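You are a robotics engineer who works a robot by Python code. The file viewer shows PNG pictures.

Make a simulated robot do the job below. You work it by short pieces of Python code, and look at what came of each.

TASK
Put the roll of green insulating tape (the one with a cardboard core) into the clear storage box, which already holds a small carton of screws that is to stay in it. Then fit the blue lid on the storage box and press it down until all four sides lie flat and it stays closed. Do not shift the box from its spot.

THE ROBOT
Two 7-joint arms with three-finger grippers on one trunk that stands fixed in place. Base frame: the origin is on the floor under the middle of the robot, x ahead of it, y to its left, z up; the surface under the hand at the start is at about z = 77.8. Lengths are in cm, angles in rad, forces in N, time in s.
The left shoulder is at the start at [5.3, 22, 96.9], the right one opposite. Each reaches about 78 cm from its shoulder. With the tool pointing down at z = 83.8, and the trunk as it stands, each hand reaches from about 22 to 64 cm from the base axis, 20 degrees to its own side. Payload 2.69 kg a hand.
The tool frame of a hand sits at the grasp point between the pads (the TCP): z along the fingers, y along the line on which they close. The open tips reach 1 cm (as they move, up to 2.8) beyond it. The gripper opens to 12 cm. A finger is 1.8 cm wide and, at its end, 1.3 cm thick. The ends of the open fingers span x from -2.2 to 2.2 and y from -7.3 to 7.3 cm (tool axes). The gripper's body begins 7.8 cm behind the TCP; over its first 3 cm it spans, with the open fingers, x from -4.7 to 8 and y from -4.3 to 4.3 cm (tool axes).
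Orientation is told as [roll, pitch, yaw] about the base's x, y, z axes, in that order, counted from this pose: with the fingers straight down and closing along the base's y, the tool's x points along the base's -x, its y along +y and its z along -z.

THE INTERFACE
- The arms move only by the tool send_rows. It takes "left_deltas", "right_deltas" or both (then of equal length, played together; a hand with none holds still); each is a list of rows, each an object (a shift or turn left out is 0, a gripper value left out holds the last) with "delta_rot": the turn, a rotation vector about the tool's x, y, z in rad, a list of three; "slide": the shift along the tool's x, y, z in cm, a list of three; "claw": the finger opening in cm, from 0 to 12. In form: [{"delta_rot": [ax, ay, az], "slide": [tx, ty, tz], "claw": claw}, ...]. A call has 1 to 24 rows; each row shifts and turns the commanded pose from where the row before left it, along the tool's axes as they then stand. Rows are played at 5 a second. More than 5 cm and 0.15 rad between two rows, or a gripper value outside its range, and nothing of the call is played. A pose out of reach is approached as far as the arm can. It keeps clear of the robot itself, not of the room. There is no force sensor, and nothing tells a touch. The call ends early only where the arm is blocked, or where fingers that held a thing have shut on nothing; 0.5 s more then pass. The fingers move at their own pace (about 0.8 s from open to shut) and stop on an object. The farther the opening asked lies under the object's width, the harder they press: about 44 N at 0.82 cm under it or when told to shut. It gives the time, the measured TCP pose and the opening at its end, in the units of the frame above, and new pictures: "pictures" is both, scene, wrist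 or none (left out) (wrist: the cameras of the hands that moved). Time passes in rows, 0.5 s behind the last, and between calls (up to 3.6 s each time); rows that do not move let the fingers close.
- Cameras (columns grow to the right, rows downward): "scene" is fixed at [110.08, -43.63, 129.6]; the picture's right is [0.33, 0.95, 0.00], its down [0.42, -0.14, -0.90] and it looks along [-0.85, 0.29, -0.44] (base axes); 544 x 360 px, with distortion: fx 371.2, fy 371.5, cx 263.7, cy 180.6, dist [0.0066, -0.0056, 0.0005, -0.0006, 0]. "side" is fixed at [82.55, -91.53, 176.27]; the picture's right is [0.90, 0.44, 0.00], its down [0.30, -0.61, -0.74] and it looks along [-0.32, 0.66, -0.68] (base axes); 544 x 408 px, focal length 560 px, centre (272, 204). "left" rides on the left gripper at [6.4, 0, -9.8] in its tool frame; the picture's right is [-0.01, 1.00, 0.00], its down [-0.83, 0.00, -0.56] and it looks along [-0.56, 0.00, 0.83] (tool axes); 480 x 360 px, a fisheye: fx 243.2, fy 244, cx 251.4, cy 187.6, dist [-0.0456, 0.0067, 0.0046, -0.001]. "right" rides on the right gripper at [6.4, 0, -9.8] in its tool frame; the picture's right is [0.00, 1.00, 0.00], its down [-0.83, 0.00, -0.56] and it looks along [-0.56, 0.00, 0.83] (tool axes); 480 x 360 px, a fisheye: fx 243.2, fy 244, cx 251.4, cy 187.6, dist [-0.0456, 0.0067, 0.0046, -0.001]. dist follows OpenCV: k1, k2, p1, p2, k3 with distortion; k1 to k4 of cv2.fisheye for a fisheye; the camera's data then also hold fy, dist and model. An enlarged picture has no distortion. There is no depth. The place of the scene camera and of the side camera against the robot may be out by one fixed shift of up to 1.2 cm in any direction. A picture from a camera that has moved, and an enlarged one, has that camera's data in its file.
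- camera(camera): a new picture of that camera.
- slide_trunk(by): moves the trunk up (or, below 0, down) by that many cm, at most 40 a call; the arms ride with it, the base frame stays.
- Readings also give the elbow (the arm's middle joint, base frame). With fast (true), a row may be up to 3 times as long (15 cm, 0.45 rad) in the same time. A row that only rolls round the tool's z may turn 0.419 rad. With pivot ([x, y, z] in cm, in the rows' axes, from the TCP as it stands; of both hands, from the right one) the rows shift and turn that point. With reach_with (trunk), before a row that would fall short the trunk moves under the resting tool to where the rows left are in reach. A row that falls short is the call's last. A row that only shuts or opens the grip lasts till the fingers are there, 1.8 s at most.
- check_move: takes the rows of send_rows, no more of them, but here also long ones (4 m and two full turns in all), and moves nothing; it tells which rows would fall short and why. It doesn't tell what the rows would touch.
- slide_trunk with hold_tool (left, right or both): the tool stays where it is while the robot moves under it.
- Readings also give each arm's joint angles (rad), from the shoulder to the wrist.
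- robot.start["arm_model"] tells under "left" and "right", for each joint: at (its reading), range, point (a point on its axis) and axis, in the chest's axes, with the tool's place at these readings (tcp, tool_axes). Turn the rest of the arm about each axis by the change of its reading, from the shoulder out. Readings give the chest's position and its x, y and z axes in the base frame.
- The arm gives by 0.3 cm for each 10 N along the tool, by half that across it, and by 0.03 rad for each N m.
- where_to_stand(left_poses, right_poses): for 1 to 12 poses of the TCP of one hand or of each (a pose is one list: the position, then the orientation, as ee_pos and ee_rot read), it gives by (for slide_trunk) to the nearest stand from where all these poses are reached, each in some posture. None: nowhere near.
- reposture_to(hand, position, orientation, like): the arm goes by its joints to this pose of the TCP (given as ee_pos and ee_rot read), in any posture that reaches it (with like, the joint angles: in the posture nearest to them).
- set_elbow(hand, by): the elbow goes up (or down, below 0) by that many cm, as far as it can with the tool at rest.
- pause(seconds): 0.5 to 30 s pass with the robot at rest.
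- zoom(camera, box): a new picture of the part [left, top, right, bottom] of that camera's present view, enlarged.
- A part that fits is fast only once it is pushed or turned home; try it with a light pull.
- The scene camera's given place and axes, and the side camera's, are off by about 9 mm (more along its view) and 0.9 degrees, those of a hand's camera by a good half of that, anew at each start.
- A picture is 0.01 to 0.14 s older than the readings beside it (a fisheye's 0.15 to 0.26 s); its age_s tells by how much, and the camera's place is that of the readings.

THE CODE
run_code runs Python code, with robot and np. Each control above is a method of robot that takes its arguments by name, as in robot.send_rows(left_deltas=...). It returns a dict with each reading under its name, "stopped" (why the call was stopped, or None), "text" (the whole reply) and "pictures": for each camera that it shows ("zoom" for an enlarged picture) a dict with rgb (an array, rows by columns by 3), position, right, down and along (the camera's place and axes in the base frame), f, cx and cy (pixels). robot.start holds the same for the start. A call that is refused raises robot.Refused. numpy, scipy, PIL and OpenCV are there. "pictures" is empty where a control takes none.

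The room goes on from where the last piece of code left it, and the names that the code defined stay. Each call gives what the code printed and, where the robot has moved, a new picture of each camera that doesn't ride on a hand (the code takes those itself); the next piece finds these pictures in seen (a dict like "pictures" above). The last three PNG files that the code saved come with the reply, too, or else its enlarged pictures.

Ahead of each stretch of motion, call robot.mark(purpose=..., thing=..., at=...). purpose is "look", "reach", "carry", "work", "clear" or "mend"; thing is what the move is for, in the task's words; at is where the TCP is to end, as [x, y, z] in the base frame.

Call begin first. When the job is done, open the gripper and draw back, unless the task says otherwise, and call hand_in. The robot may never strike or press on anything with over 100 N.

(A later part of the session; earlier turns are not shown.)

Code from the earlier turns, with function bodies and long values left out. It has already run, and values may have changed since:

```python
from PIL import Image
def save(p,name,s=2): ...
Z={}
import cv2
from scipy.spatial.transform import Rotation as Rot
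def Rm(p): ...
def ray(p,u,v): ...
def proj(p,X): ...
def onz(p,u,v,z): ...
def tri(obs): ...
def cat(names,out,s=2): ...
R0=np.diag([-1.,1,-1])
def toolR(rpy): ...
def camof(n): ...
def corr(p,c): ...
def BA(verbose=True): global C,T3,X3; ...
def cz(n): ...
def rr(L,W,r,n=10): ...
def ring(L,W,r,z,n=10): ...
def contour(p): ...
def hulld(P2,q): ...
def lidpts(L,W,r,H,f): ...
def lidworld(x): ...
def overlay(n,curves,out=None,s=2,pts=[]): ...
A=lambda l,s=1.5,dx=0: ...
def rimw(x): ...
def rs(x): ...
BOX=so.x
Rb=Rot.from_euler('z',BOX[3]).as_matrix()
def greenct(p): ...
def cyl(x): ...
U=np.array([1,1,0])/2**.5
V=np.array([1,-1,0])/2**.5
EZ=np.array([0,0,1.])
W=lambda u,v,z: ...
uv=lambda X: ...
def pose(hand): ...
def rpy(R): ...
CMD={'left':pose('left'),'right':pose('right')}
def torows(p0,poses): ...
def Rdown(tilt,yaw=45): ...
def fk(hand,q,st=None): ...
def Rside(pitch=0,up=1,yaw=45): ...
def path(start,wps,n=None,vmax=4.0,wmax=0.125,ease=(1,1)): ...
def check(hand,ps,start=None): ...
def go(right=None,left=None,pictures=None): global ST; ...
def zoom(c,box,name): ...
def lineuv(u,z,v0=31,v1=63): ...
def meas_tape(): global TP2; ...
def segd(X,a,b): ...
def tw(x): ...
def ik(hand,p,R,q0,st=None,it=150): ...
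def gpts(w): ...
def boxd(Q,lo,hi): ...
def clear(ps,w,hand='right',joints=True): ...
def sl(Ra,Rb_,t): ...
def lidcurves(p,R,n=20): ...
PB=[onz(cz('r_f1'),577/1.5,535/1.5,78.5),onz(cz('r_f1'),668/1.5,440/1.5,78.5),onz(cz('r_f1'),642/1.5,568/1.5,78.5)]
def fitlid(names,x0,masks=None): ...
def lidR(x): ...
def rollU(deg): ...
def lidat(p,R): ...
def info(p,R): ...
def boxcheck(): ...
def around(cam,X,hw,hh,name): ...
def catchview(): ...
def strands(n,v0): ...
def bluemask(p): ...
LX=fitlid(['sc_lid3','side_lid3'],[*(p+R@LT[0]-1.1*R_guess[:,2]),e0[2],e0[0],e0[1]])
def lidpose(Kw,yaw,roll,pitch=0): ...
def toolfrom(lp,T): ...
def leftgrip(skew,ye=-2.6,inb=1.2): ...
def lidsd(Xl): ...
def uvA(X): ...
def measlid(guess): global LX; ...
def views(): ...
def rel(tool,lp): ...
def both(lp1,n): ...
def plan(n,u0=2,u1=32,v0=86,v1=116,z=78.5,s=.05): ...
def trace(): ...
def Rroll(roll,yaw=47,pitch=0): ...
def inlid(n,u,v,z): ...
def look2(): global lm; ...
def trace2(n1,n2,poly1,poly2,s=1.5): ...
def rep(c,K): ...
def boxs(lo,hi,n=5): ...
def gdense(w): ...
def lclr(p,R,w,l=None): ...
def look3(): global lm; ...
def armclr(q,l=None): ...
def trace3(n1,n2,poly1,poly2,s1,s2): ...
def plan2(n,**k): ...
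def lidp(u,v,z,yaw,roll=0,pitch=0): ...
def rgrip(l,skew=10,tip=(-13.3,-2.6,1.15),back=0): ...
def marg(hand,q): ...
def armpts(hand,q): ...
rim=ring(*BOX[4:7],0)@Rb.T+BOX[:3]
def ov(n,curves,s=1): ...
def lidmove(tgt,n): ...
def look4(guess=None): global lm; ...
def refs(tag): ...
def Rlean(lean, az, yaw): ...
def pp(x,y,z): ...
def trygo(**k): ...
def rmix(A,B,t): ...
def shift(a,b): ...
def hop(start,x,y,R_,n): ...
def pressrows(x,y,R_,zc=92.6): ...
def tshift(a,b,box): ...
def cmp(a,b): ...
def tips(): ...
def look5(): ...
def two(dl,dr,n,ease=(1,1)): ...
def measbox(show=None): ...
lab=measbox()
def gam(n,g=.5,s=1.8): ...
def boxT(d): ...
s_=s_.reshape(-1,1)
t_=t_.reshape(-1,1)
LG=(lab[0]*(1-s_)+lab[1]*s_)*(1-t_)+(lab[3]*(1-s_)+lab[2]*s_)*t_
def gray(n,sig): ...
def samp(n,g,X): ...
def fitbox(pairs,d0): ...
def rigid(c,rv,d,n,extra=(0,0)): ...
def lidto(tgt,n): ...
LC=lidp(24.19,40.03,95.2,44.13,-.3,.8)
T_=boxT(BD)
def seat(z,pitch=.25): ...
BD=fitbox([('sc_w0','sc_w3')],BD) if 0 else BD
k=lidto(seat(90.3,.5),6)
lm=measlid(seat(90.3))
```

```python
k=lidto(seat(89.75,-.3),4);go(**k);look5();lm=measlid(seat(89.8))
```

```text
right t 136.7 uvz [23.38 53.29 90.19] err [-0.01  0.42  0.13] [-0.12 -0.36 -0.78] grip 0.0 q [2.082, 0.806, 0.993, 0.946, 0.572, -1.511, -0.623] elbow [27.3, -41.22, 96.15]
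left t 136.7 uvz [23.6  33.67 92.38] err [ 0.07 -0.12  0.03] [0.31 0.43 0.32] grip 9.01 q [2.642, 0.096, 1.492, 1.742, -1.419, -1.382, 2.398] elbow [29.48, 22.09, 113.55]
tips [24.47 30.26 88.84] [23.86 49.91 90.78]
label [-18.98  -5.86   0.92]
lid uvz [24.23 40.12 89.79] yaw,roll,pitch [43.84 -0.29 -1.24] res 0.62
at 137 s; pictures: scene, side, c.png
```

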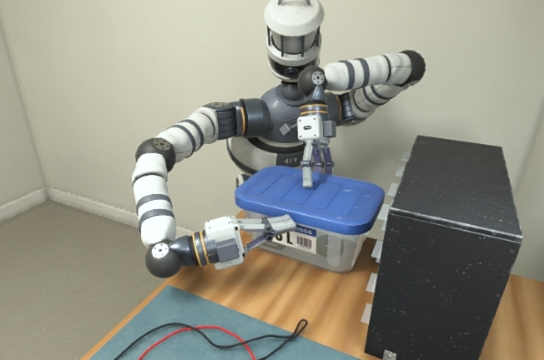

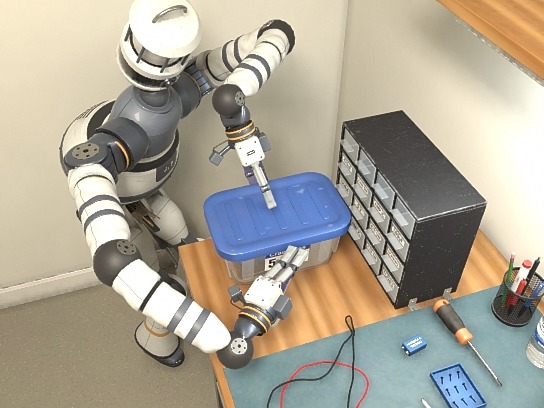

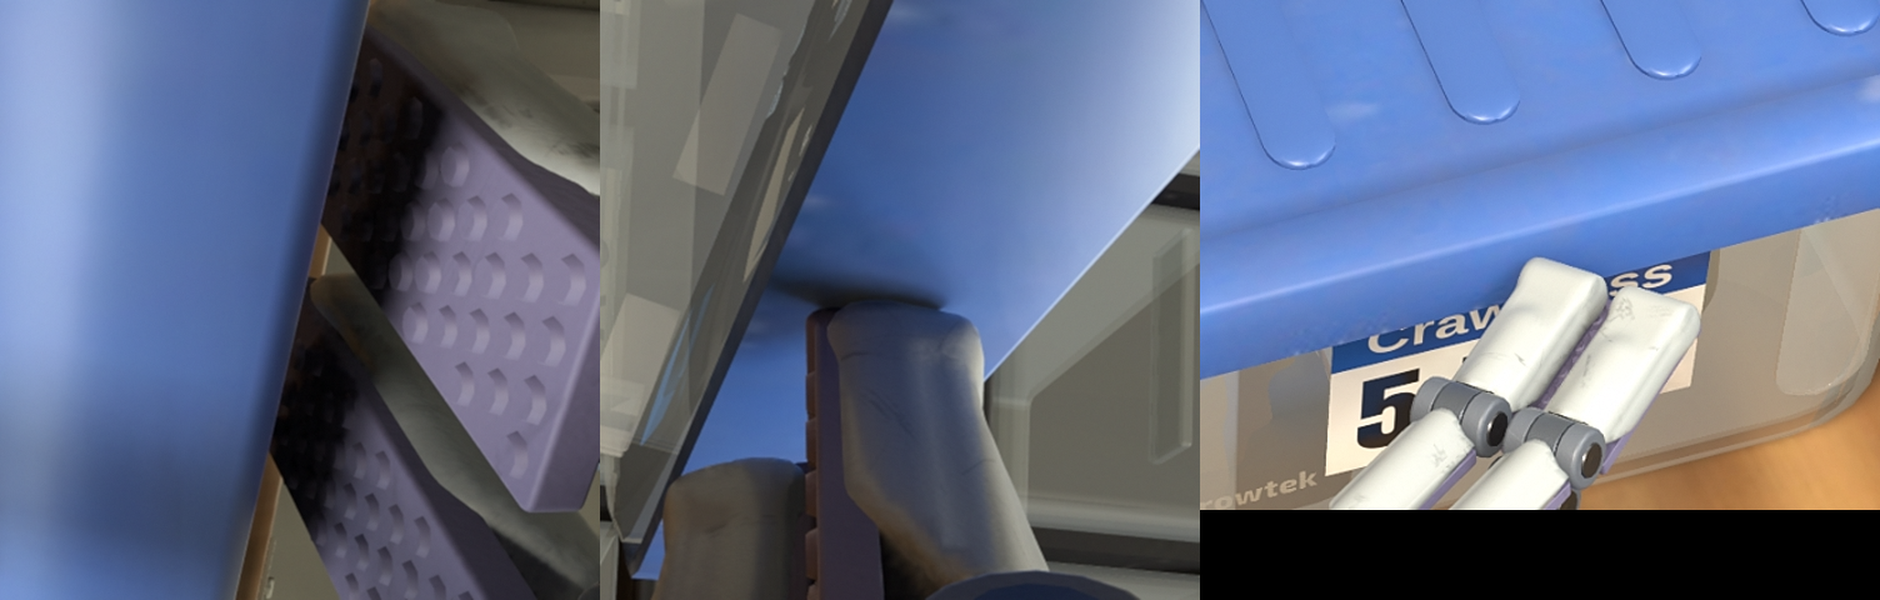

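```python
k=lidto(seat(89.3,-.3),4);go(**k);look5();lm=measlid(seat(89.4));refs('6')
```

```text
right t 137.9 uvz [23.36 53.17 89.76] err [-0.04  0.36  0.19] [-0.06 -0.22 -0.31] grip 0.0 q [2.079, 0.798, 0.986, 0.932, 0.567, -1.518, -0.611] elbow [27.22, -41.43, 96.37]
left t 137.9 uvz [23.49 33.55 91.85] err [-0.01 -0.19 -0.02] [0.28 0.29 0.41] grip 9.01 q [2.635, 0.101, 1.487, 1.752, -1.421, -1.368, 2.412] elbow [29.72, 22.14, 113.57]
tips [24.29 30.15 88.29] [23.82 49.8  90.35]
label [-18.97  -5.86   0.92]
lid uvz [24.16 39.99 89.4 ] yaw,roll,pitch [44.24 -0.3   0.23] res 0.66
at 138 s; pictures: scene, side, c.png
```

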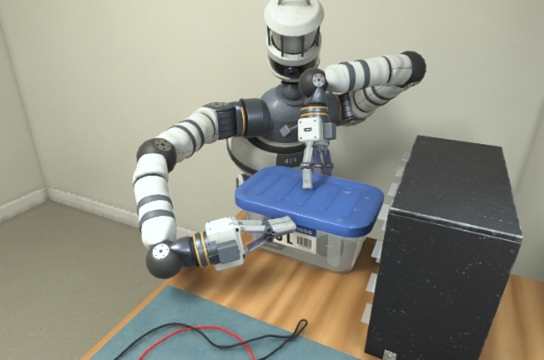

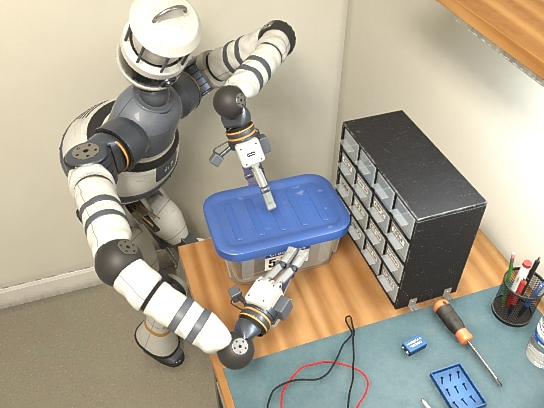

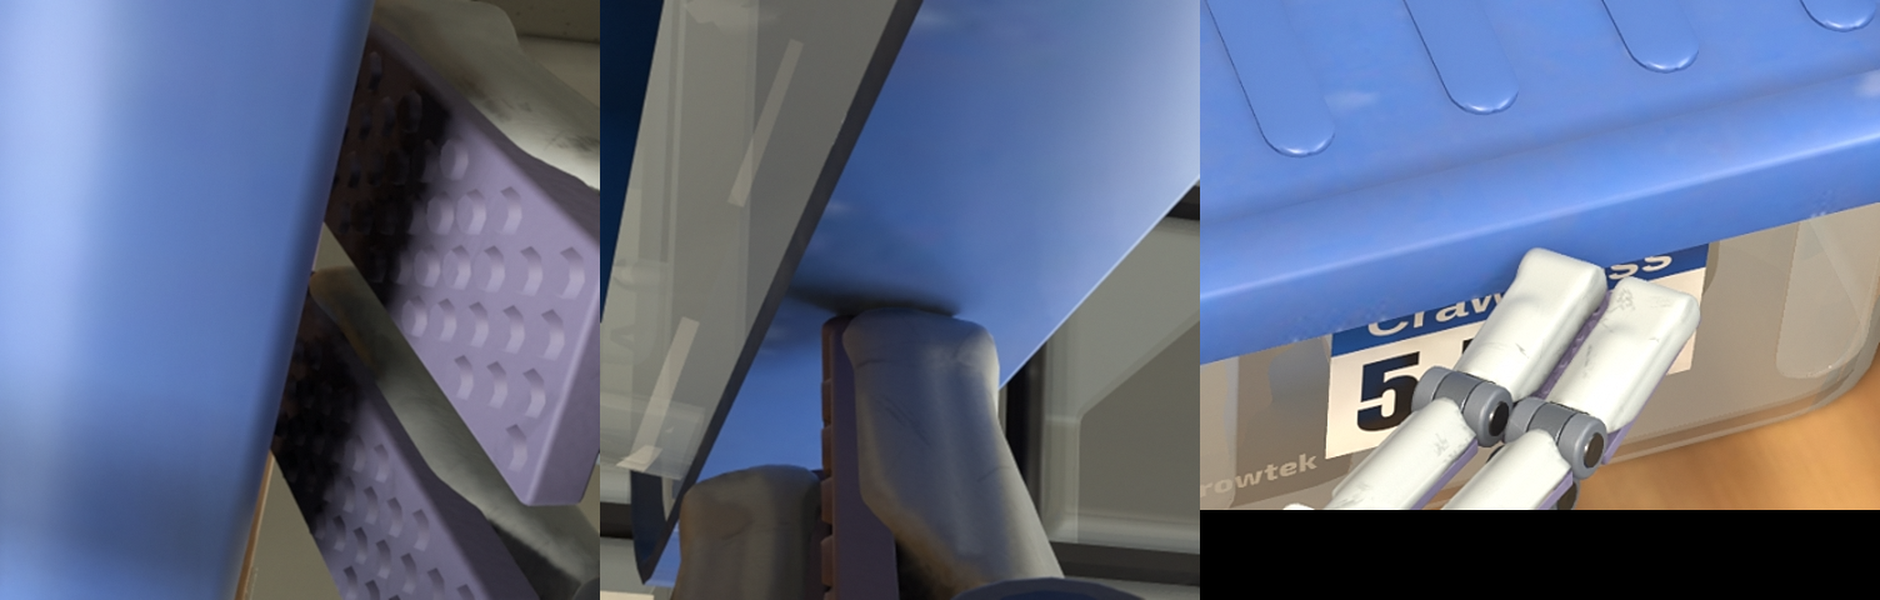

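```python
LGall=LG.copy();LG=LGall[((t_>.42)&(s_>.15)).ravel()]
def relpose():
    global BD,lm
    zoom('scene',[232,185,352,265],'sc_w3');BD=fitbox([('sc_w0','sc_w3')],BD);lm=measlid(seat(89.4));print('lid - box',uv(lm[0]-BOX[:3])[:2]-BD[:2],np.degrees(LX[3])-45.07-BD[2])
relpose()
k=rigid(lm[0],np.radians(1.1)*EZ,.92*U+.17*V+.08*EZ,5)
robot.mark(purpose='mend',thing='clear storage box',at=[float(x) for x in k['right'][-1][0]])
go(**k);BD=np.array([-.1,0,-.2]);relpose();look5()
```

```text
box du,dv,dyaw [-0.8  -0.08 -0.98] res 0.05
lid uvz [24.16 39.99 89.4 ] yaw,roll,pitch [44.23 -0.3   0.21] res 0.65
lid - box [ 0.08 -0.03] 0.13636477942580294
right t 139.3 uvz [24.42 53.15 89.69] err [-0.15  0.15  0.04] [-0.23 -0.32 -0.35] grip 0.0 q [2.053, 0.733, 0.995, 0.831, 0.576, -1.564, -0.583] elbow [28.31, -40.0, 95.85]
left t 139.3 uvz [24.31 33.77 91.95] err [ 0.01 -0.15  0.  ] [0.32 0.34 0.24] grip 9.01 q [2.635, 0.108, 1.477, 1.738, -1.421, -1.368, 2.405] elbow [29.47, 22.4, 113.35]
box du,dv,dyaw [-0.27 -0.02 -0.93] res 0.056
lid uvz [24.79 40.13 89.49] yaw,roll,pitch [44.23 -0.08 -0.01] res 0.65
lid - box [0.18 0.05] 0.09403899133601534
tips [25.05 30.36 88.39] [24.81 49.77 90.27]
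label [-8.43 -1.92  0.9 ]
at 139 s; pictures: scene, side, c.png
```

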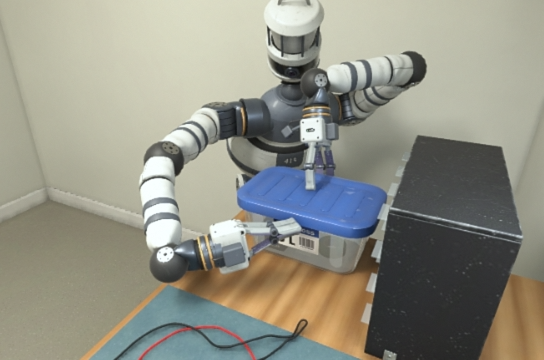

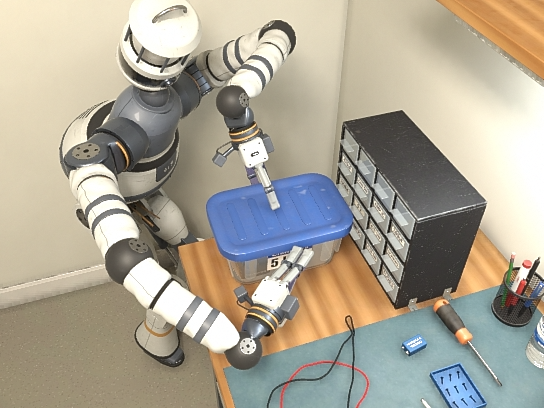

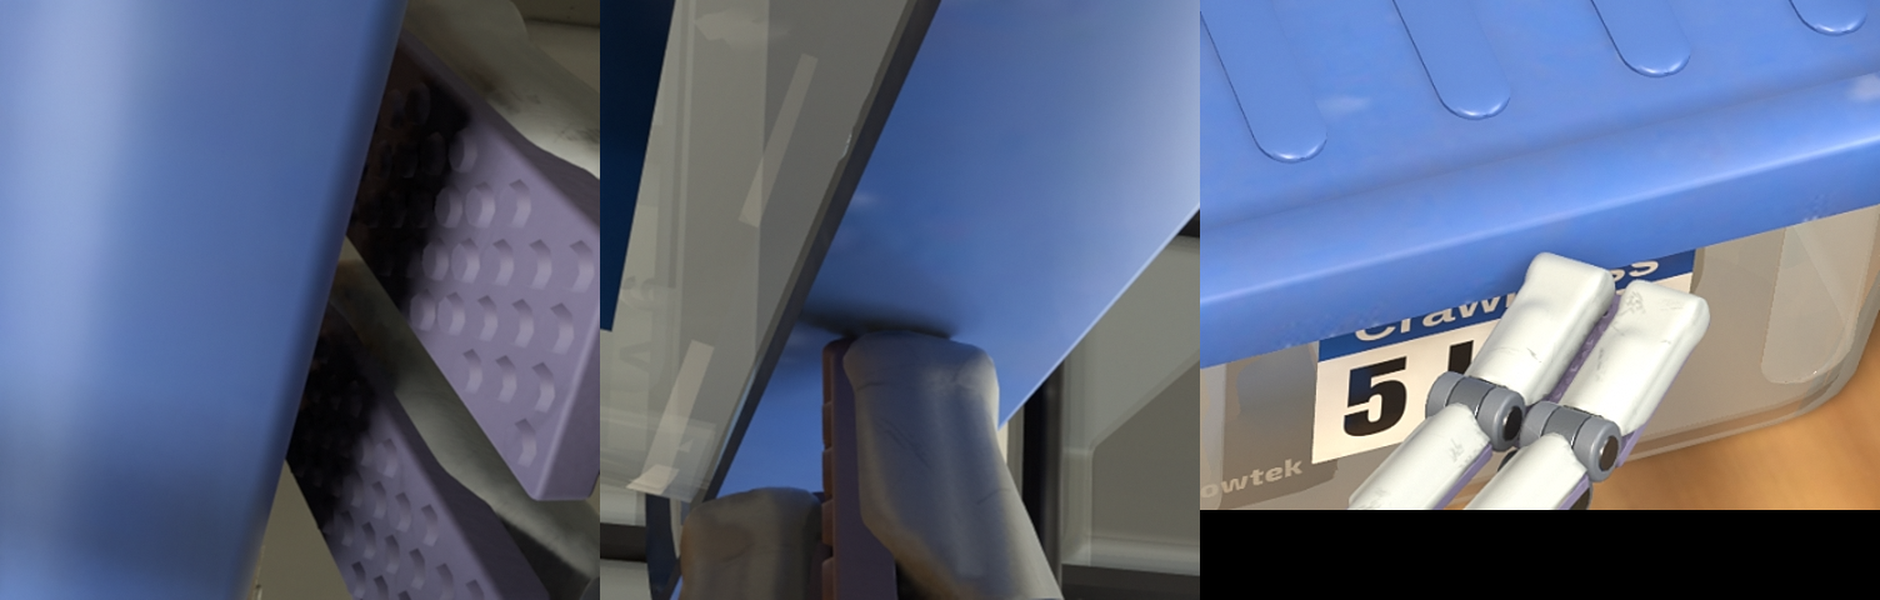

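```python
def pp(x,y,z):
    X=boxT(BD)(BOX[:3]+Rb@np.array([x,y-0.4,0]));X[2]=z;return X
k=two(-1.2*V-.1*EZ-.1*U,1.2*V-.1*EZ-.2*U,3,ease=(1,0))
a=k['left'][-1]
RP=Rlean(8,135,45)
l2=path(a,[(a[0]+2.5*EZ-.8*V,rmix(a[1],RP,.15)),(W(24.3,35,97.2),rmix(a[1],RP,.6)),(pp(0,0,95.0),RP)],n=11,vmax=2,ease=(0,1));l2[5][2]=0.0
k['left']+=l2;k['right']+=[k['right'][-1]]*len(l2)
print([(round(float(lclr(a[0],a[1],9,lm)),1),round(float(lclr(a[0],a[1],3,lm)),1)) for a in k['left']]);check('left',k['left'])
```

```text
[(-0.4, -1.1), (-0.4, -1.1), (-0.4, -1.1), (0.8, -1.1), (1.7, -1.0), (1.4, -0.2), (1.3, 1.0), (1.8, 1.8), (1.9, 1.8), (1.9, 1.8), (1.6, 1.4), (1.0, 0.8), (0.5, 0.2), (0.3, -0.0)]
14 rows; max step 1.56 0.052
every row is in reach
at 139 s; pictures: scene, side
```

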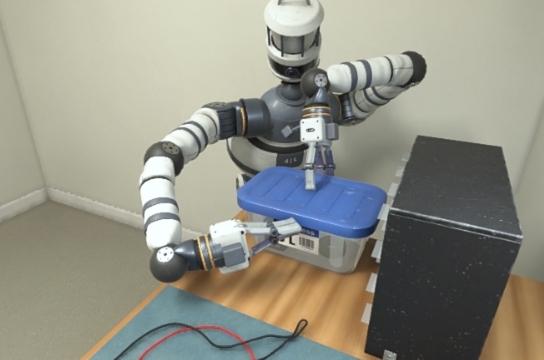

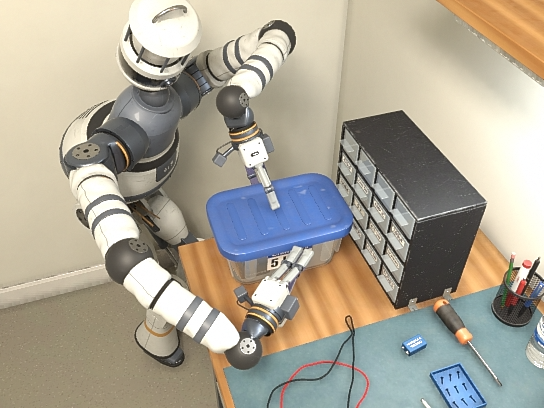

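```python
k=two(-1.2*V+.35*EZ-.1*U,1.2*V-.1*EZ-.2*U,3,ease=(1,0))
a=k['left'][-1]
l2=path(a,[(a[0]+2.3*EZ-.8*V,rmix(a[1],RP,.15)),(W(24.3,35,97.2),rmix(a[1],RP,.6)),(pp(0,0,95.0),RP)],n=11,vmax=2,ease=(0,1));l2[4][2]=0.0
k['left']+=l2;k['right']+=[k['right'][-1]]*len(l2)
robot.mark(purpose='reach',thing='blue lid',at=[float(x) for x in l2[-1][0]])
go(**k);relpose();refs('7');Z['sc_w7']=Z['sc_w3']
robot.mark(purpose='work',thing='blue lid',at=[float(x) for x in pp(0,0,93.9)])
trygo(left=path(CMD['left'],[(pp(0,-.12,91.95),RP)],n=8,ease=(0,1))+[[pp(0,-.12,91.95),RP,None]]*3)
relpose();refs('8')
def cmp(a,b):
    print(a,b,'lid near rib',tshift('sc_n'+a,'sc_n'+b,(220,105,320,155)),'lid far rib',tshift('sc_f'+a,'sc_f'+b,(125,75,240,125)),'(42 px/cm); label',tshift('sc_w'+a,'sc_w3',(300,235,390,303)),'(21 px/cm)')
cmp('7','8');cat(['sc_n7','sc_n8'],'a.png',1.5);cat(['sc_f7','sc_f8'],'b.png',1.5)
```

```text
right t 142.5 uvz [24.5  54.3  89.58] err [0.13 0.1  0.03] [-0.22 -0.21 -0.24] grip 0.0 q [2.021, 0.695, 1.002, 0.721, 0.588, -1.625, -0.553] elbow [29.02, -38.67, 95.52]
left t 142.5 uvz [24.69 40.5  94.82] err [ 0.08  0.01 -0.18] [-0.34 -0.01 -0.19] grip 0.03 q [2.532, -0.208, 1.52, 0.86, -1.141, -1.632, 1.88] elbow [29.97, 13.23, 110.02]
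box du,dv,dyaw [-0.23 -0.01 -0.95] res 0.05
lid uvz [24.8  40.19 89.38] yaw,roll,pitch [44.18 -0.44  0.28] res 0.62
lid - box [0.15 0.1 ] 0.05803959042166984
left t 144.7 uvz [24.66 40.43 93.74] err [ 0.02 -0.18  1.79] [-0.79 -0.95 -0.25] grip 0.03 q [2.498, -0.18, 1.541, 0.929, -1.19, -1.597, 1.918] elbow [30.49, 13.93, 109.9]
box du,dv,dyaw [-0.22 -0.01 -1.07] res 0.052
lid uvz [24.8  40.18 89.37] yaw,roll,pitch [44.13 -0.45  0.24] res 0.72
lid - box [0.13 0.08] 0.1303839768686974
7 8 lid near rib [0.17 0.17 0.99] lid far rib [0.05 0.11 1.  ] (42 px/cm); label [-0.    0.05  1.  ] (21 px/cm)
at 145 s; pictures: scene, side, a.png, b.png
```

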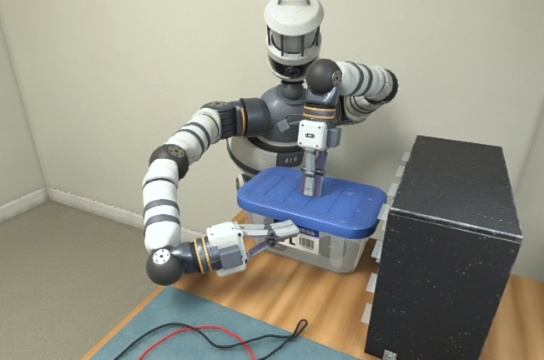

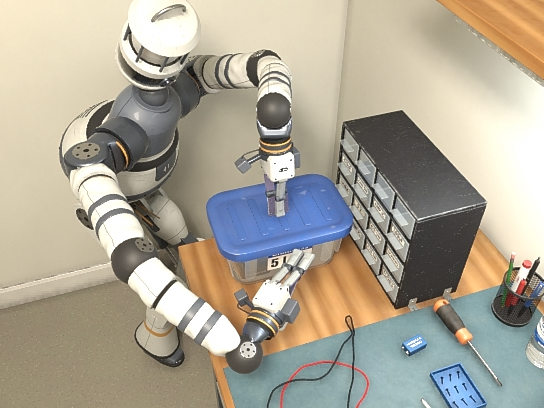

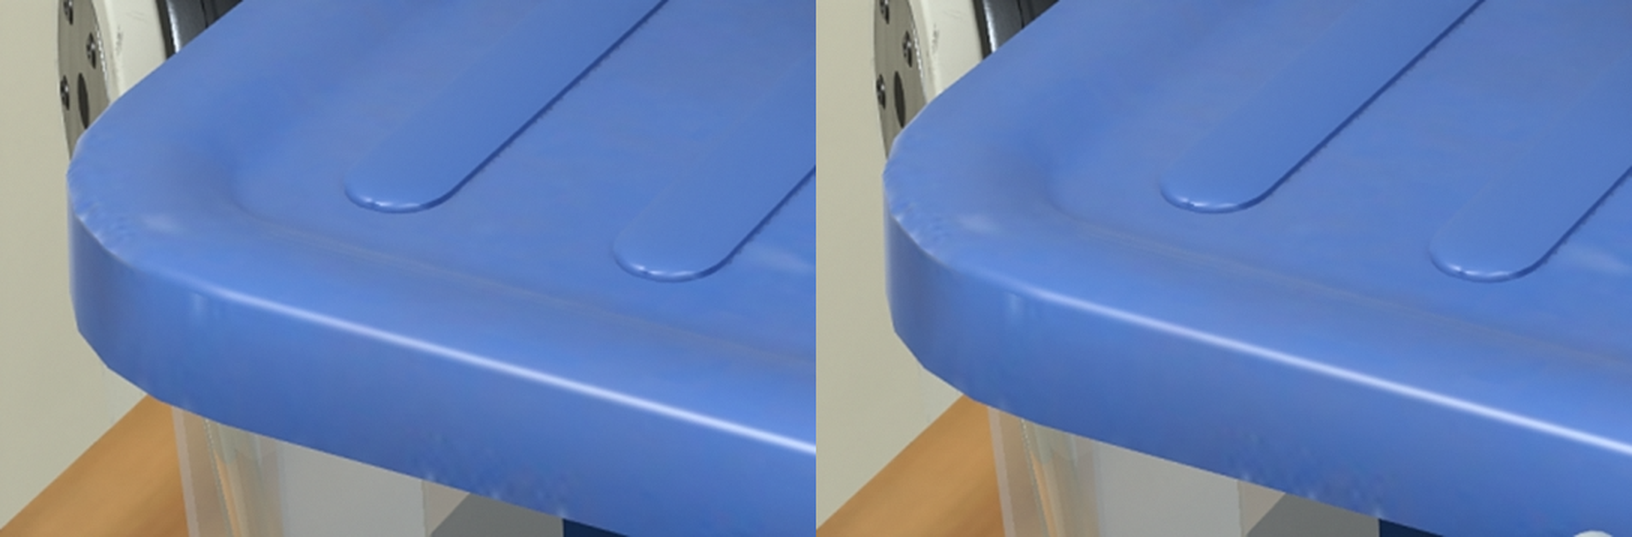

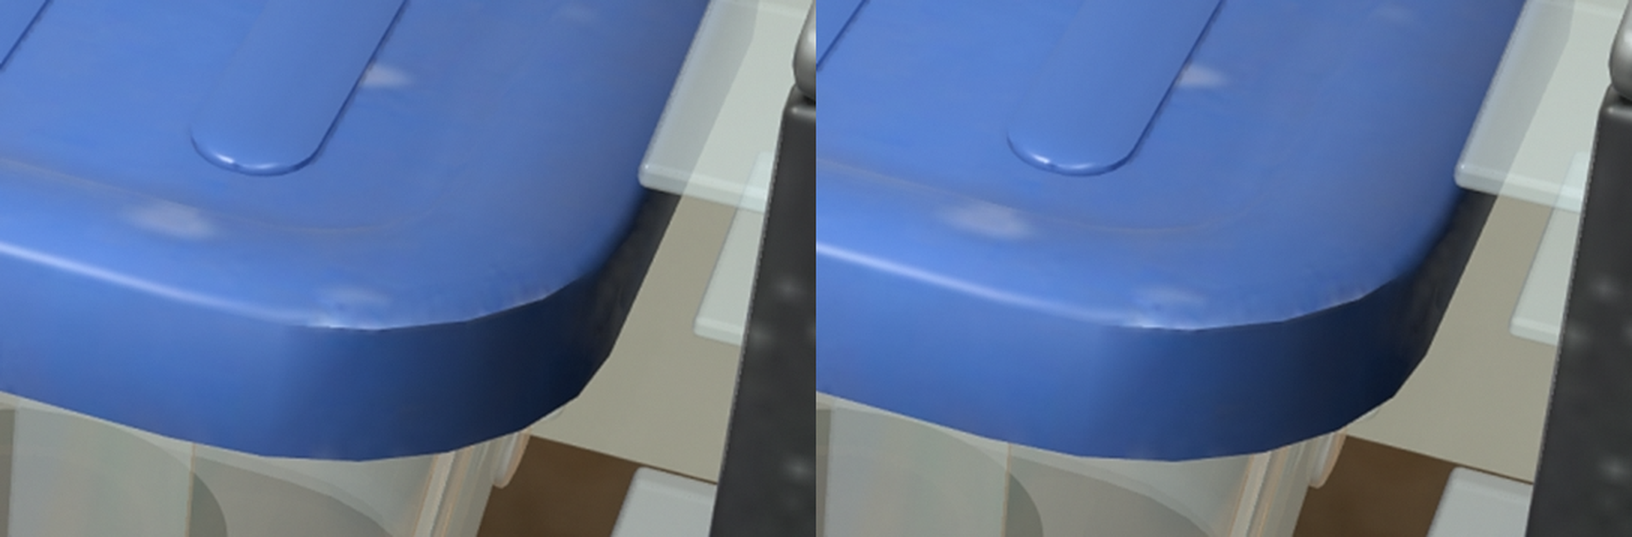

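```python
robot.mark(purpose='work',thing='blue lid',at=[float(x) for x in CMD['right'][0]-1.15*V])
l2=path(CMD['left'],[(pp(0,0,95.6),RP)],n=5)
r2=[[*CMD['right'],None]]*4+path(CMD['right'],[(CMD['right'][0]-1.18*V,CMD['right'][1])],n=5)
l2+=[l2[-1]]*4
go(left=l2,right=r2);print(uv(tips()[1]));relpose();refs('9');cmp('7','9')
```

```text
right t 146.8 uvz [24.4  53.26 89.66] err [0.03 0.24 0.11] [-0.16 -0.1  -0.4 ] grip 0.0 q [2.054, 0.74, 0.993, 0.846, 0.576, -1.557, -0.588] elbow [28.52, -39.91, 96.11]
left t 146.8 uvz [24.73 40.47 95.46] err [ 0.07 -0.02 -0.14] [-0.3  -0.22 -0.19] grip 0.03 q [2.538, -0.215, 1.539, 0.84, -1.152, -1.651, 1.873] elbow [29.57, 13.02, 110.32]
[24.79 49.87 90.25]
box du,dv,dyaw [-0.22 -0.03 -0.97] res 0.06
lid uvz [24.79 40.05 89.38] yaw,roll,pitch [44.35 -0.46  0.28] res 0.65
lid - box [ 0.14 -0.02] 0.25025117409461795
7 9 lid near rib [ 2.43 -1.71  0.98] lid far rib [ 2.51 -3.64  0.97] (42 px/cm); label [ 0.29 -0.22  0.95] (21 px/cm)
at 147 s; pictures: scene, side, 769_zoom.png, 770_zoom.png, 771_zoom.png
```

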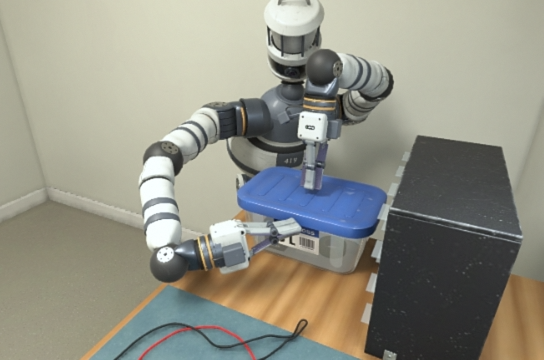

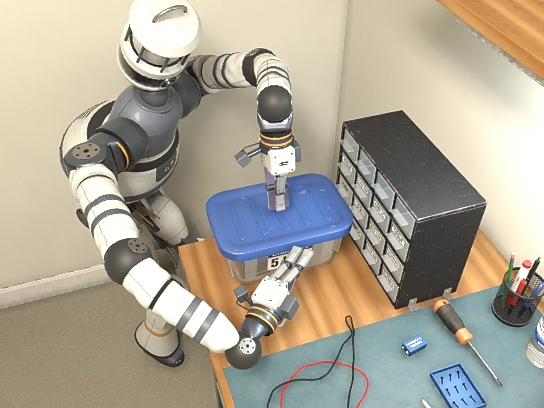

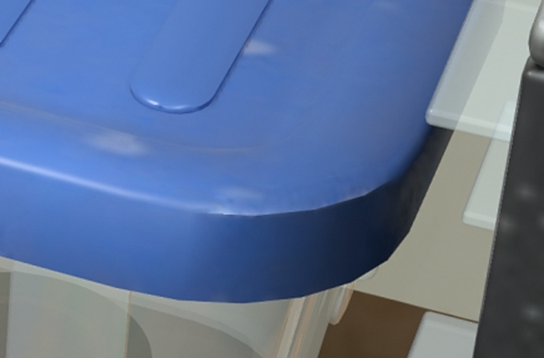

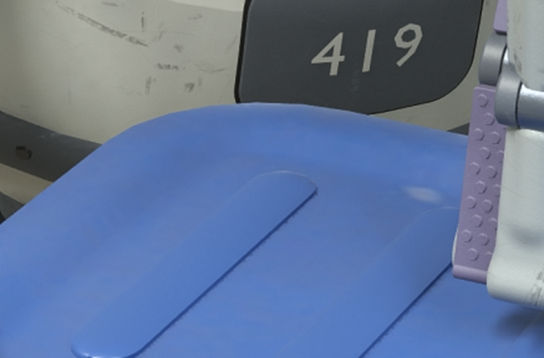

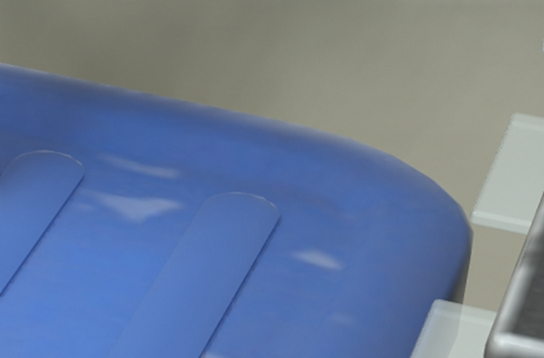

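```python
robot.mark(purpose='work',thing='blue lid',at=[float(x) for x in pp(0,0,93.8)])
r2=path(CMD['right'],[(CMD['right'][0]+4*V-2*U,CMD['right'][1])],n=5)
l2=path(CMD['left'],[(pp(0,0,91.9),RP)],n=9)+[[pp(0,0,91.9),RP,None]]*2
r2+=[r2[-1]]*(len(l2)-len(r2))
trygo(left=l2,right=r2);relpose();refs('a');cmp('7','a')
around('left',W(11,99,78.5),45,45,'l_pr2');zoom('left',[0,0,200,200],'l_mat2')
k=dict(u0=0,u1=32,v0=66,v1=116,z=78.5,s=.06)
print(uvA(np.array(PB)))
Image.fromarray(np.hstack([plan2('l_pr',**k),plan2('l_mat',**k),plan2('l_mat2',**k)])).save('a.png');cat(['l_pr','l_pr2'],'b.png',1.7)
```

```text
right t 149.3 uvz [22.28 56.96 89.78] err [-0.09 -0.06  0.23] [-0.23 -0.26 -0.24] grip 0.0 q [1.869, 0.515, 1.054, 0.168, 0.648, -1.915, -0.379] elbow [31.16, -34.44, 91.12]
left t 149.3 uvz [24.65 40.39 93.9 ] err [ 0.   -0.08  2.  ] [-1.03 -1.03 -0.25] grip 0.03 q [2.517, -0.176, 1.513, 0.937, -1.159, -1.58, 1.915] elbow [30.19, 14.31, 110.18]
box du,dv,dyaw [-0.21 -0.04 -1.08] res 0.015
lid uvz [24.75 40.04 89.38] yaw,roll,pitch [44.28 -0.46  0.26] res 0.76
lid - box [ 0.08 -0.02] 0.28939486156121075
7 a lid near rib [ 1.41 -2.57  0.97] lid far rib [ 0.16 -4.12  0.99] (42 px/cm); label [ 0.32 -0.22  0.93] (21 px/cm)
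[[  8.9  109.66  78.5 ]
 [  8.57  96.89  78.5 ]
 [ 14.01 109.66  78.5 ]]
at 149 s; pictures: scene, side, a.png, b.png
```

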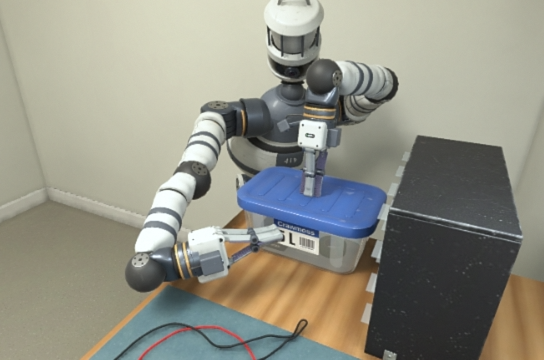

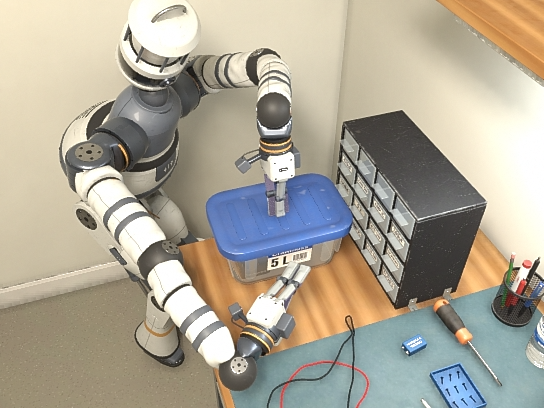

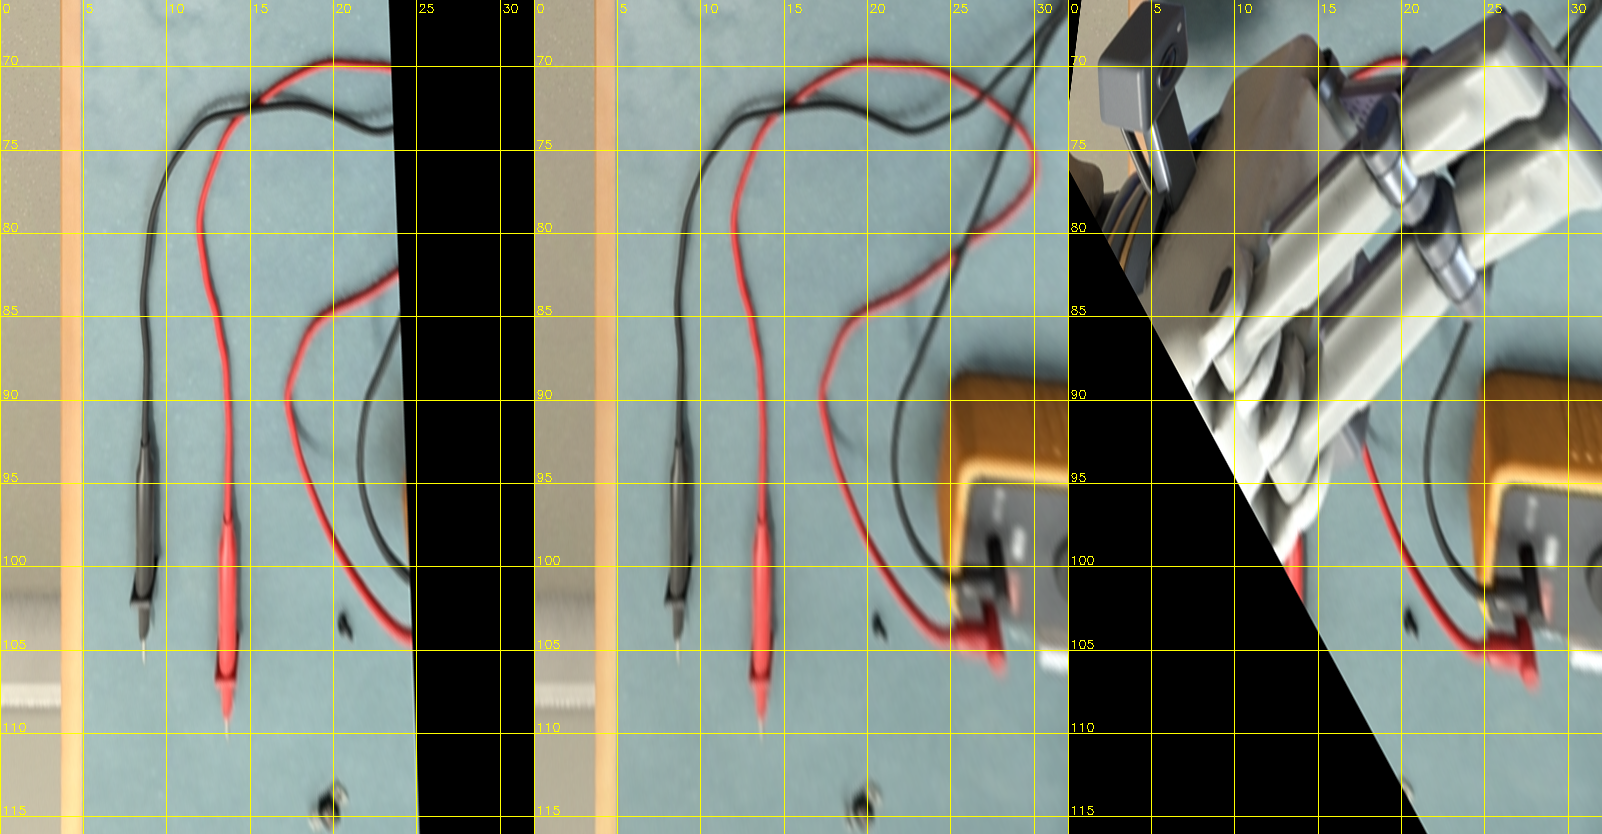

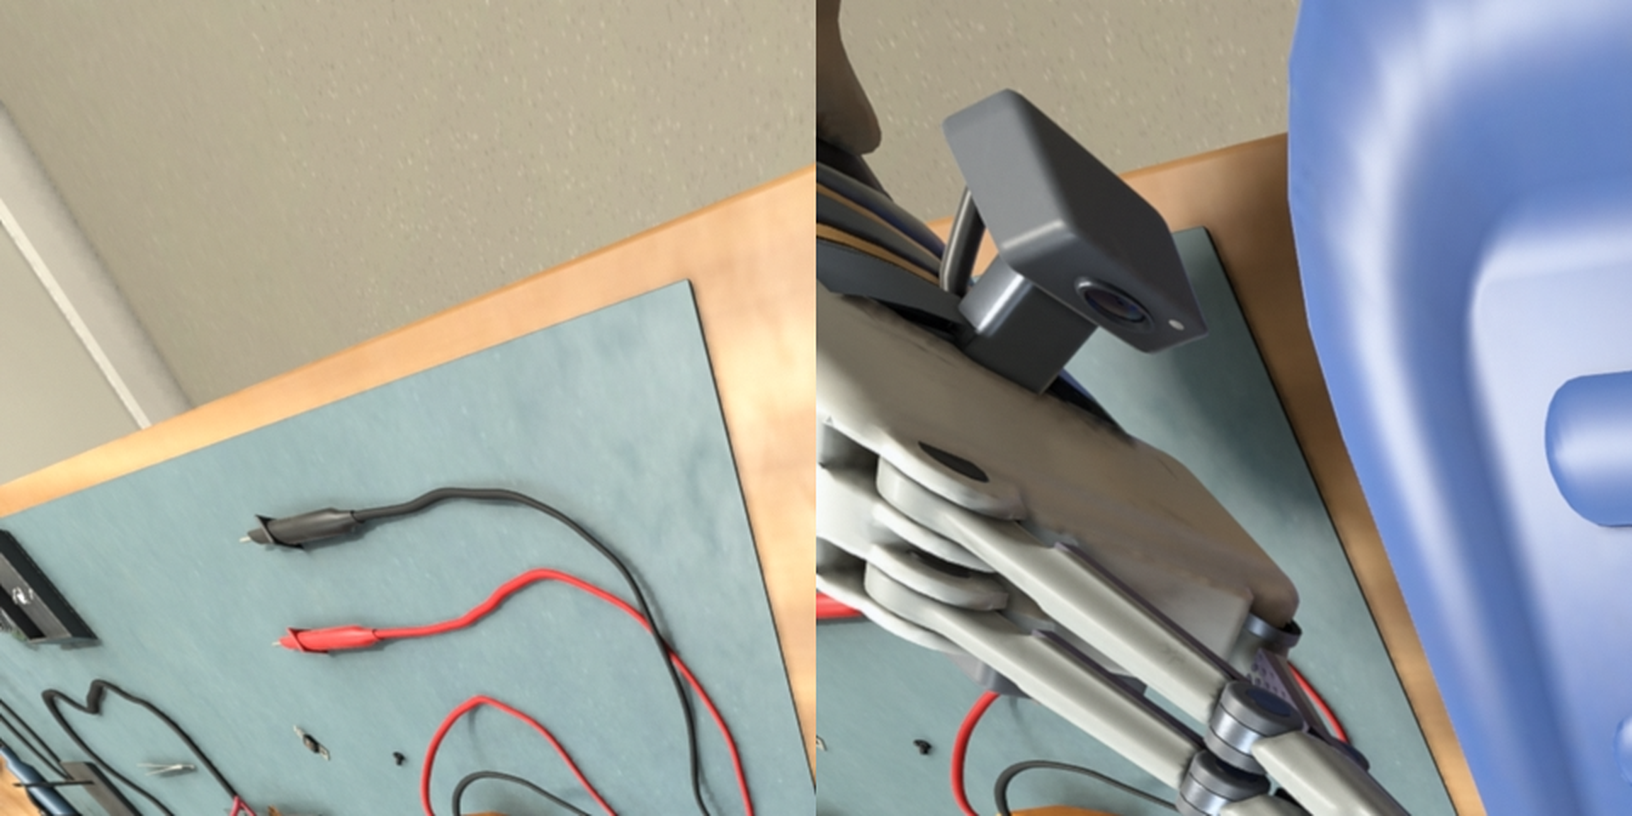

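```python
k=dict(u0=3,u1=19,v0=88,v1=114,z=78.5,s=.06);ims=[]
for n in Z:
    if n[0] not in 'rl':continue
    try:
        c=cz(n);X=np.array([W(8.8,107,78.5),W(13.8,107,78.5)]);q=proj(c,X);H_,W_=np.asarray(c['rgb']).shape[:2]
        if ((X-np.array(c['position']))@np.array(c['along'])).min()>0 and (q>0).all() and (q[:,0]<W_).all() and (q[:,1]<H_).all():
            im=plan2(n,**k);cv2.putText(im,n,(120,30),0,.7,(255,255,255),2);ims.append(im)
    except Exception as e:print(n,e)
print(len(ims));ims=ims[:21]
while len(ims)%7:ims.append(ims[0]*0)
Image.fromarray(np.vstack([np.hstack(ims[i:i+7]) for i in range(0,len(ims),7)])).save('a.png')
for pitch in(20,30,45,60):
    R_=Rdown(90-pitch,-36)@Rot.from_euler('z',180,degrees=True).as_matrix()
    for v in(86,90,94,98):
        p=W(8.6,v,78.4)-R_@np.array([-2.2,0,2.7]);e=Rot.from_matrix(R_@R0.T).as_euler('xyz')
        print(pitch,v,robot.where_to_stand(right_poses=[[float(x) for x in [*p,*e]]])['text'][:150].replace('\n',' '))
```

```text
22
20 86 by: -20.0
20 90 by: -20.0
20 94 by: -20.0
20 98 by: None
30 86 by: -10.0
30 90 by: -10.0
30 94 by: None
30 98 by: None
45 86 by: None
45 90 by: None
45 94 by: None
45 98 by: None
60 86 by: None
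60 90 by: None
60 94 by: None
60 98 by: None
at 149 s; pictures: scene, side, a.png
```

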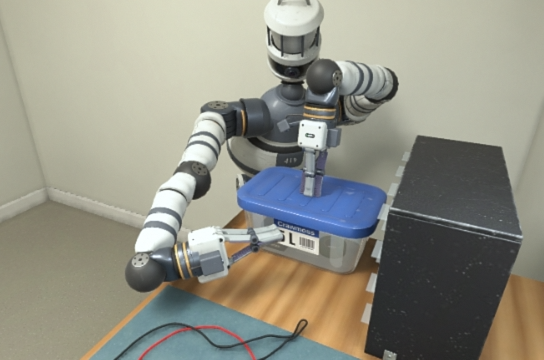

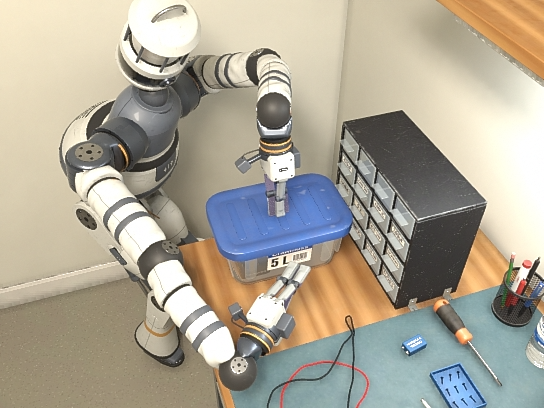

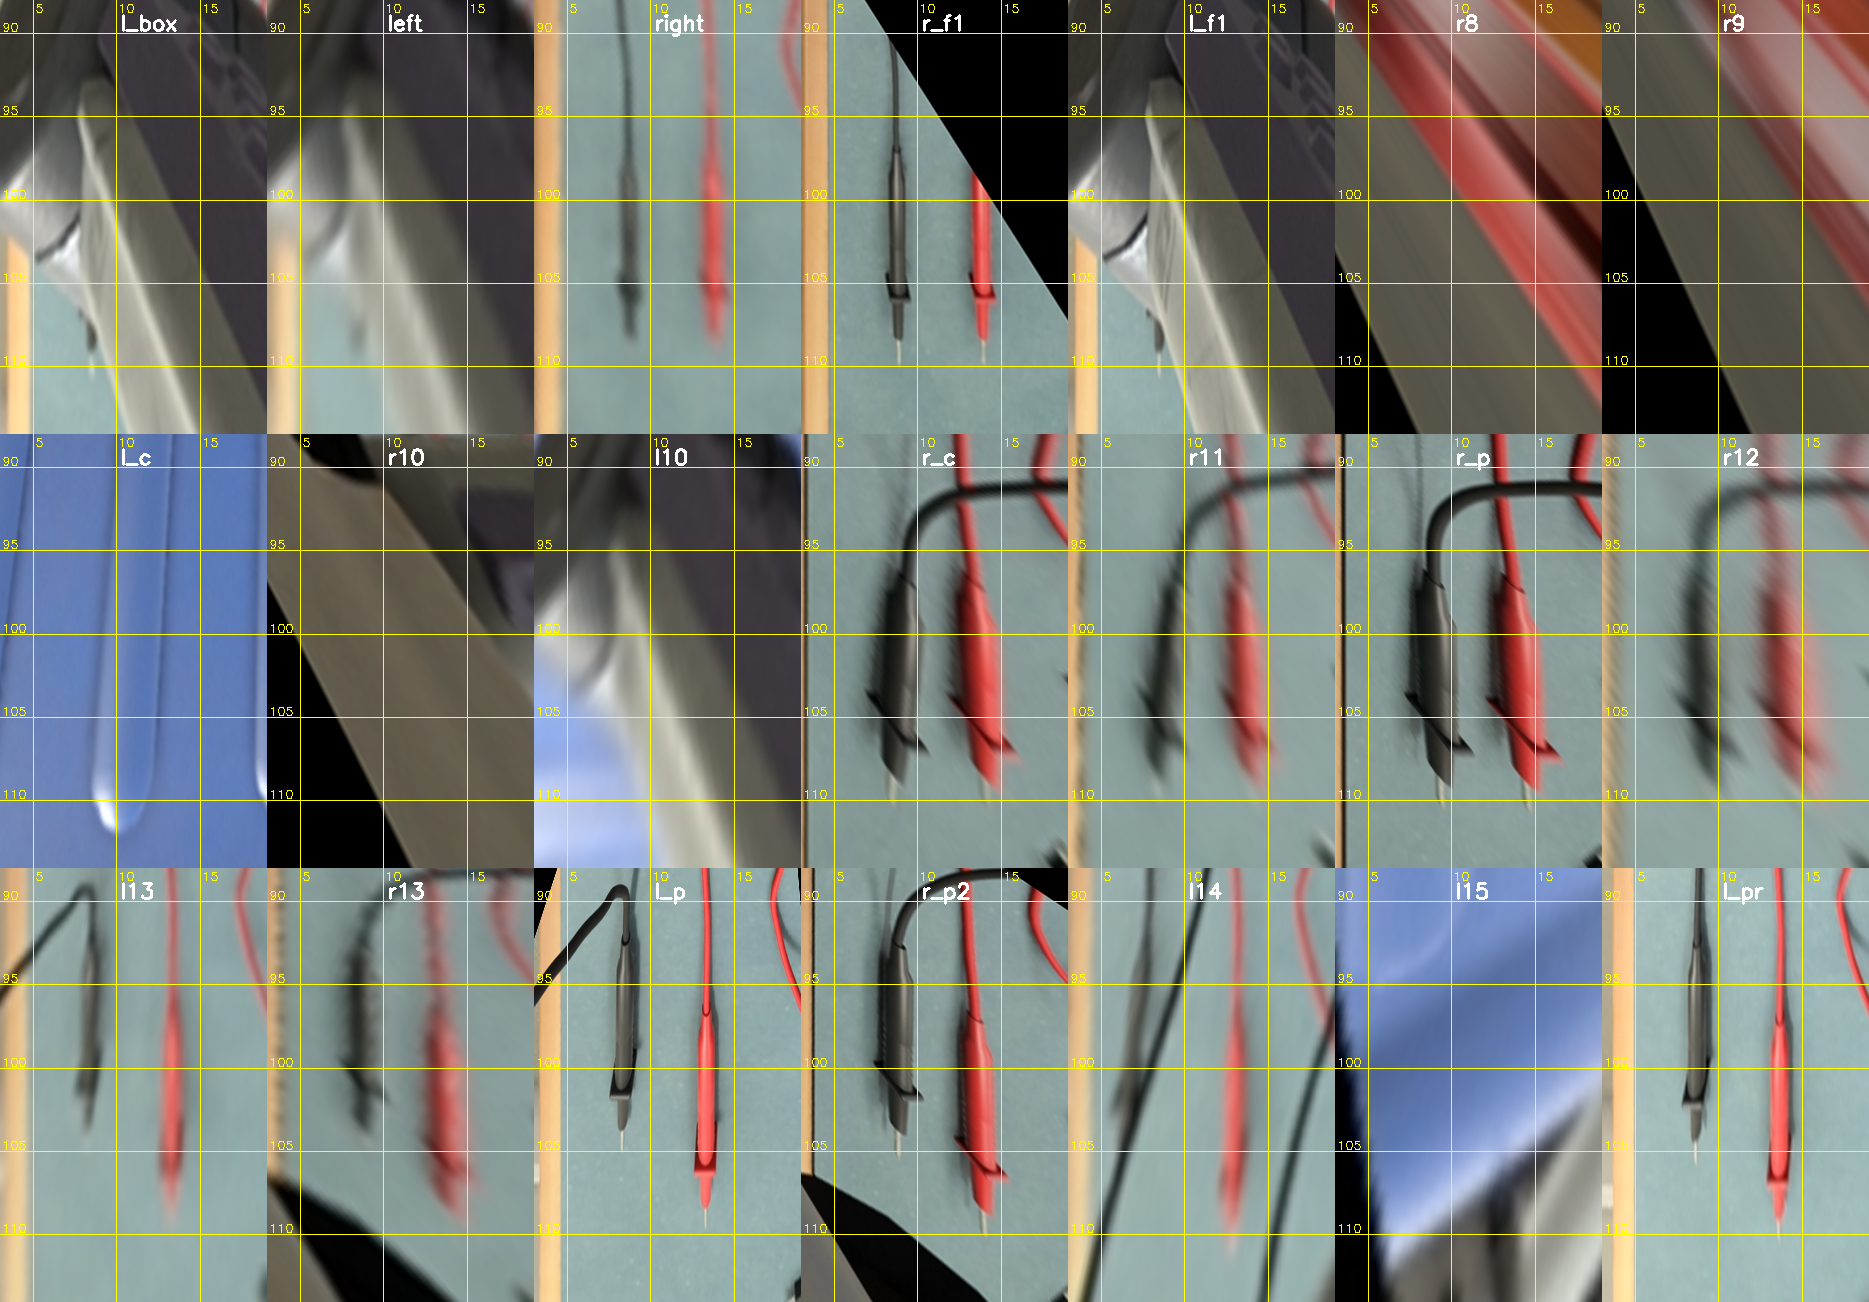

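```python
l2=path(CMD['left'],[(pp(0,0,95.3),RP)],n=3,ease=(1,0))+path((pp(0,0,95.3),RP),[(pp(0,2.5,98),RP),(W(21,22,106),Rlean(16,135,45))],n=9,ease=(0,1));l2[5][2]=8.0
r2=path(CMD['right'],[(W(16,58,92.5),rmix(CMD['right'][1],Rside(0,1,62),.3)),(W(5,61,101),Rside(0,1,62))],n=10);r2[3][2]=8.0
r2=[[*CMD['right'],None]]*2+r2
check('left',l2);check('right',r2);cl=[round(float(lclr(a[0],a[1],8,lm)),1) for a in r2];print(cl);assert min(cl)>2
robot.mark(purpose='clear',thing='blue lid',at=[float(x) for x in l2[-1][0]])
go(left=l2[:3]);go(left=l2[3:]+[l2[-1]],right=r2[2:])
relpose();print('skirt mid near,far,+v,-v',uvA(np.array([[-14.91,0,0],[14.91,0,0],[0,-9.93,0],[0,9.93,0]])@lm[1].T+lm[0]))
zoom('scene',[228,160,400,285],'sc_end');save(Z['sc_end'],'a.png',2.4)
Z['r15']=robot.camera(camera='right')['pictures']['right'];Z['l15']=robot.camera(camera='left')['pictures']['left'];cat(['r15','l15'],'b.png',1.7)
around('left',W(11,99,78.5),35,35,'l_pr2');Image.fromarray(plan2('l_pr2',u0=3,u1=30,v0=88,v1=114,z=78.5,s=.04)).save('c.png')
```

```text
12 rows; max step 2.92 0.032
every row is in reach
12 rows; max step 2.8 0.066
every row is in reach
[4.1, 4.1, 4.3, 4.9, 5.9, 6.4, 7.0, 7.8, 9.0, 10.6, 11.7, 12.2]
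left t 150.3 uvz [24.69 40.4  95.29] err [ 0.03 -0.06 -0.01] [-0.26 -0.18 -0.25] grip 0.03 q [2.532, -0.211, 1.55, 0.85, -1.166, -1.653, 1.88] elbow [29.89, 13.16, 110.03]
right t 152.8 uvz [  5.19  60.87 101.1 ] err [ 0.19 -0.13  0.1 ] [-0.23 -0.2  -0.42] grip 8.04 q [2.66, 1.466, 1.007, 1.283, 0.019, -1.276, 0.072] elbow [10.58, -50.61, 98.84]
left t 152.8 uvz [ 20.85  22.09 105.89] err [-0.15  0.09 -0.11] [-0.23 -0.23 -0.08] grip 8.03 q [2.81, 0.332, 1.803, 1.721, -0.942, -1.66, 2.356] elbow [25.15, 28.75, 117.59]
box du,dv,dyaw [-0.22 -0.04 -1.06] res 0.005
lid uvz [24.75 40.04 89.41] yaw,roll,pitch [44.37 -0.33  0.29] res 0.58
lid - box [ 0.09 -0.02] 0.362908389346281
skirt mid near,far,+v,-v [[ 9.84 39.87 89.48]
 [39.66 40.2  89.33]
 [24.64 49.97 89.47]
 [24.86 30.11 89.35]]
Traceback (most recent call last):
  File "code119", line 8, in <module>
    zoom('scene',[228,160,400,285],'sc_end');save(Z['sc_end'],'a.png',2.4)
                                             ~~~~^^^^^^^^^^^^^^^^^^^^^^^^^
  File "code1", line 12, in save
    im=Image.fromarray(np.asarray(p['rgb']).astype(np.uint8)); im=im.resize((im.width*s,im.height*s),Image.LANCZOS); im.save(name)
                                                                  ~~~~~~~~~^^^^^^^^^^^^^^^^^^^^^^^^^^^^^^^^^^^^^^^^
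TypeError: 'float' object cannot be interpreted as an integer
at 153 s; pictures: scene, side, 807_zoom.png, 808_zoom.png, 809_zoom.png
```

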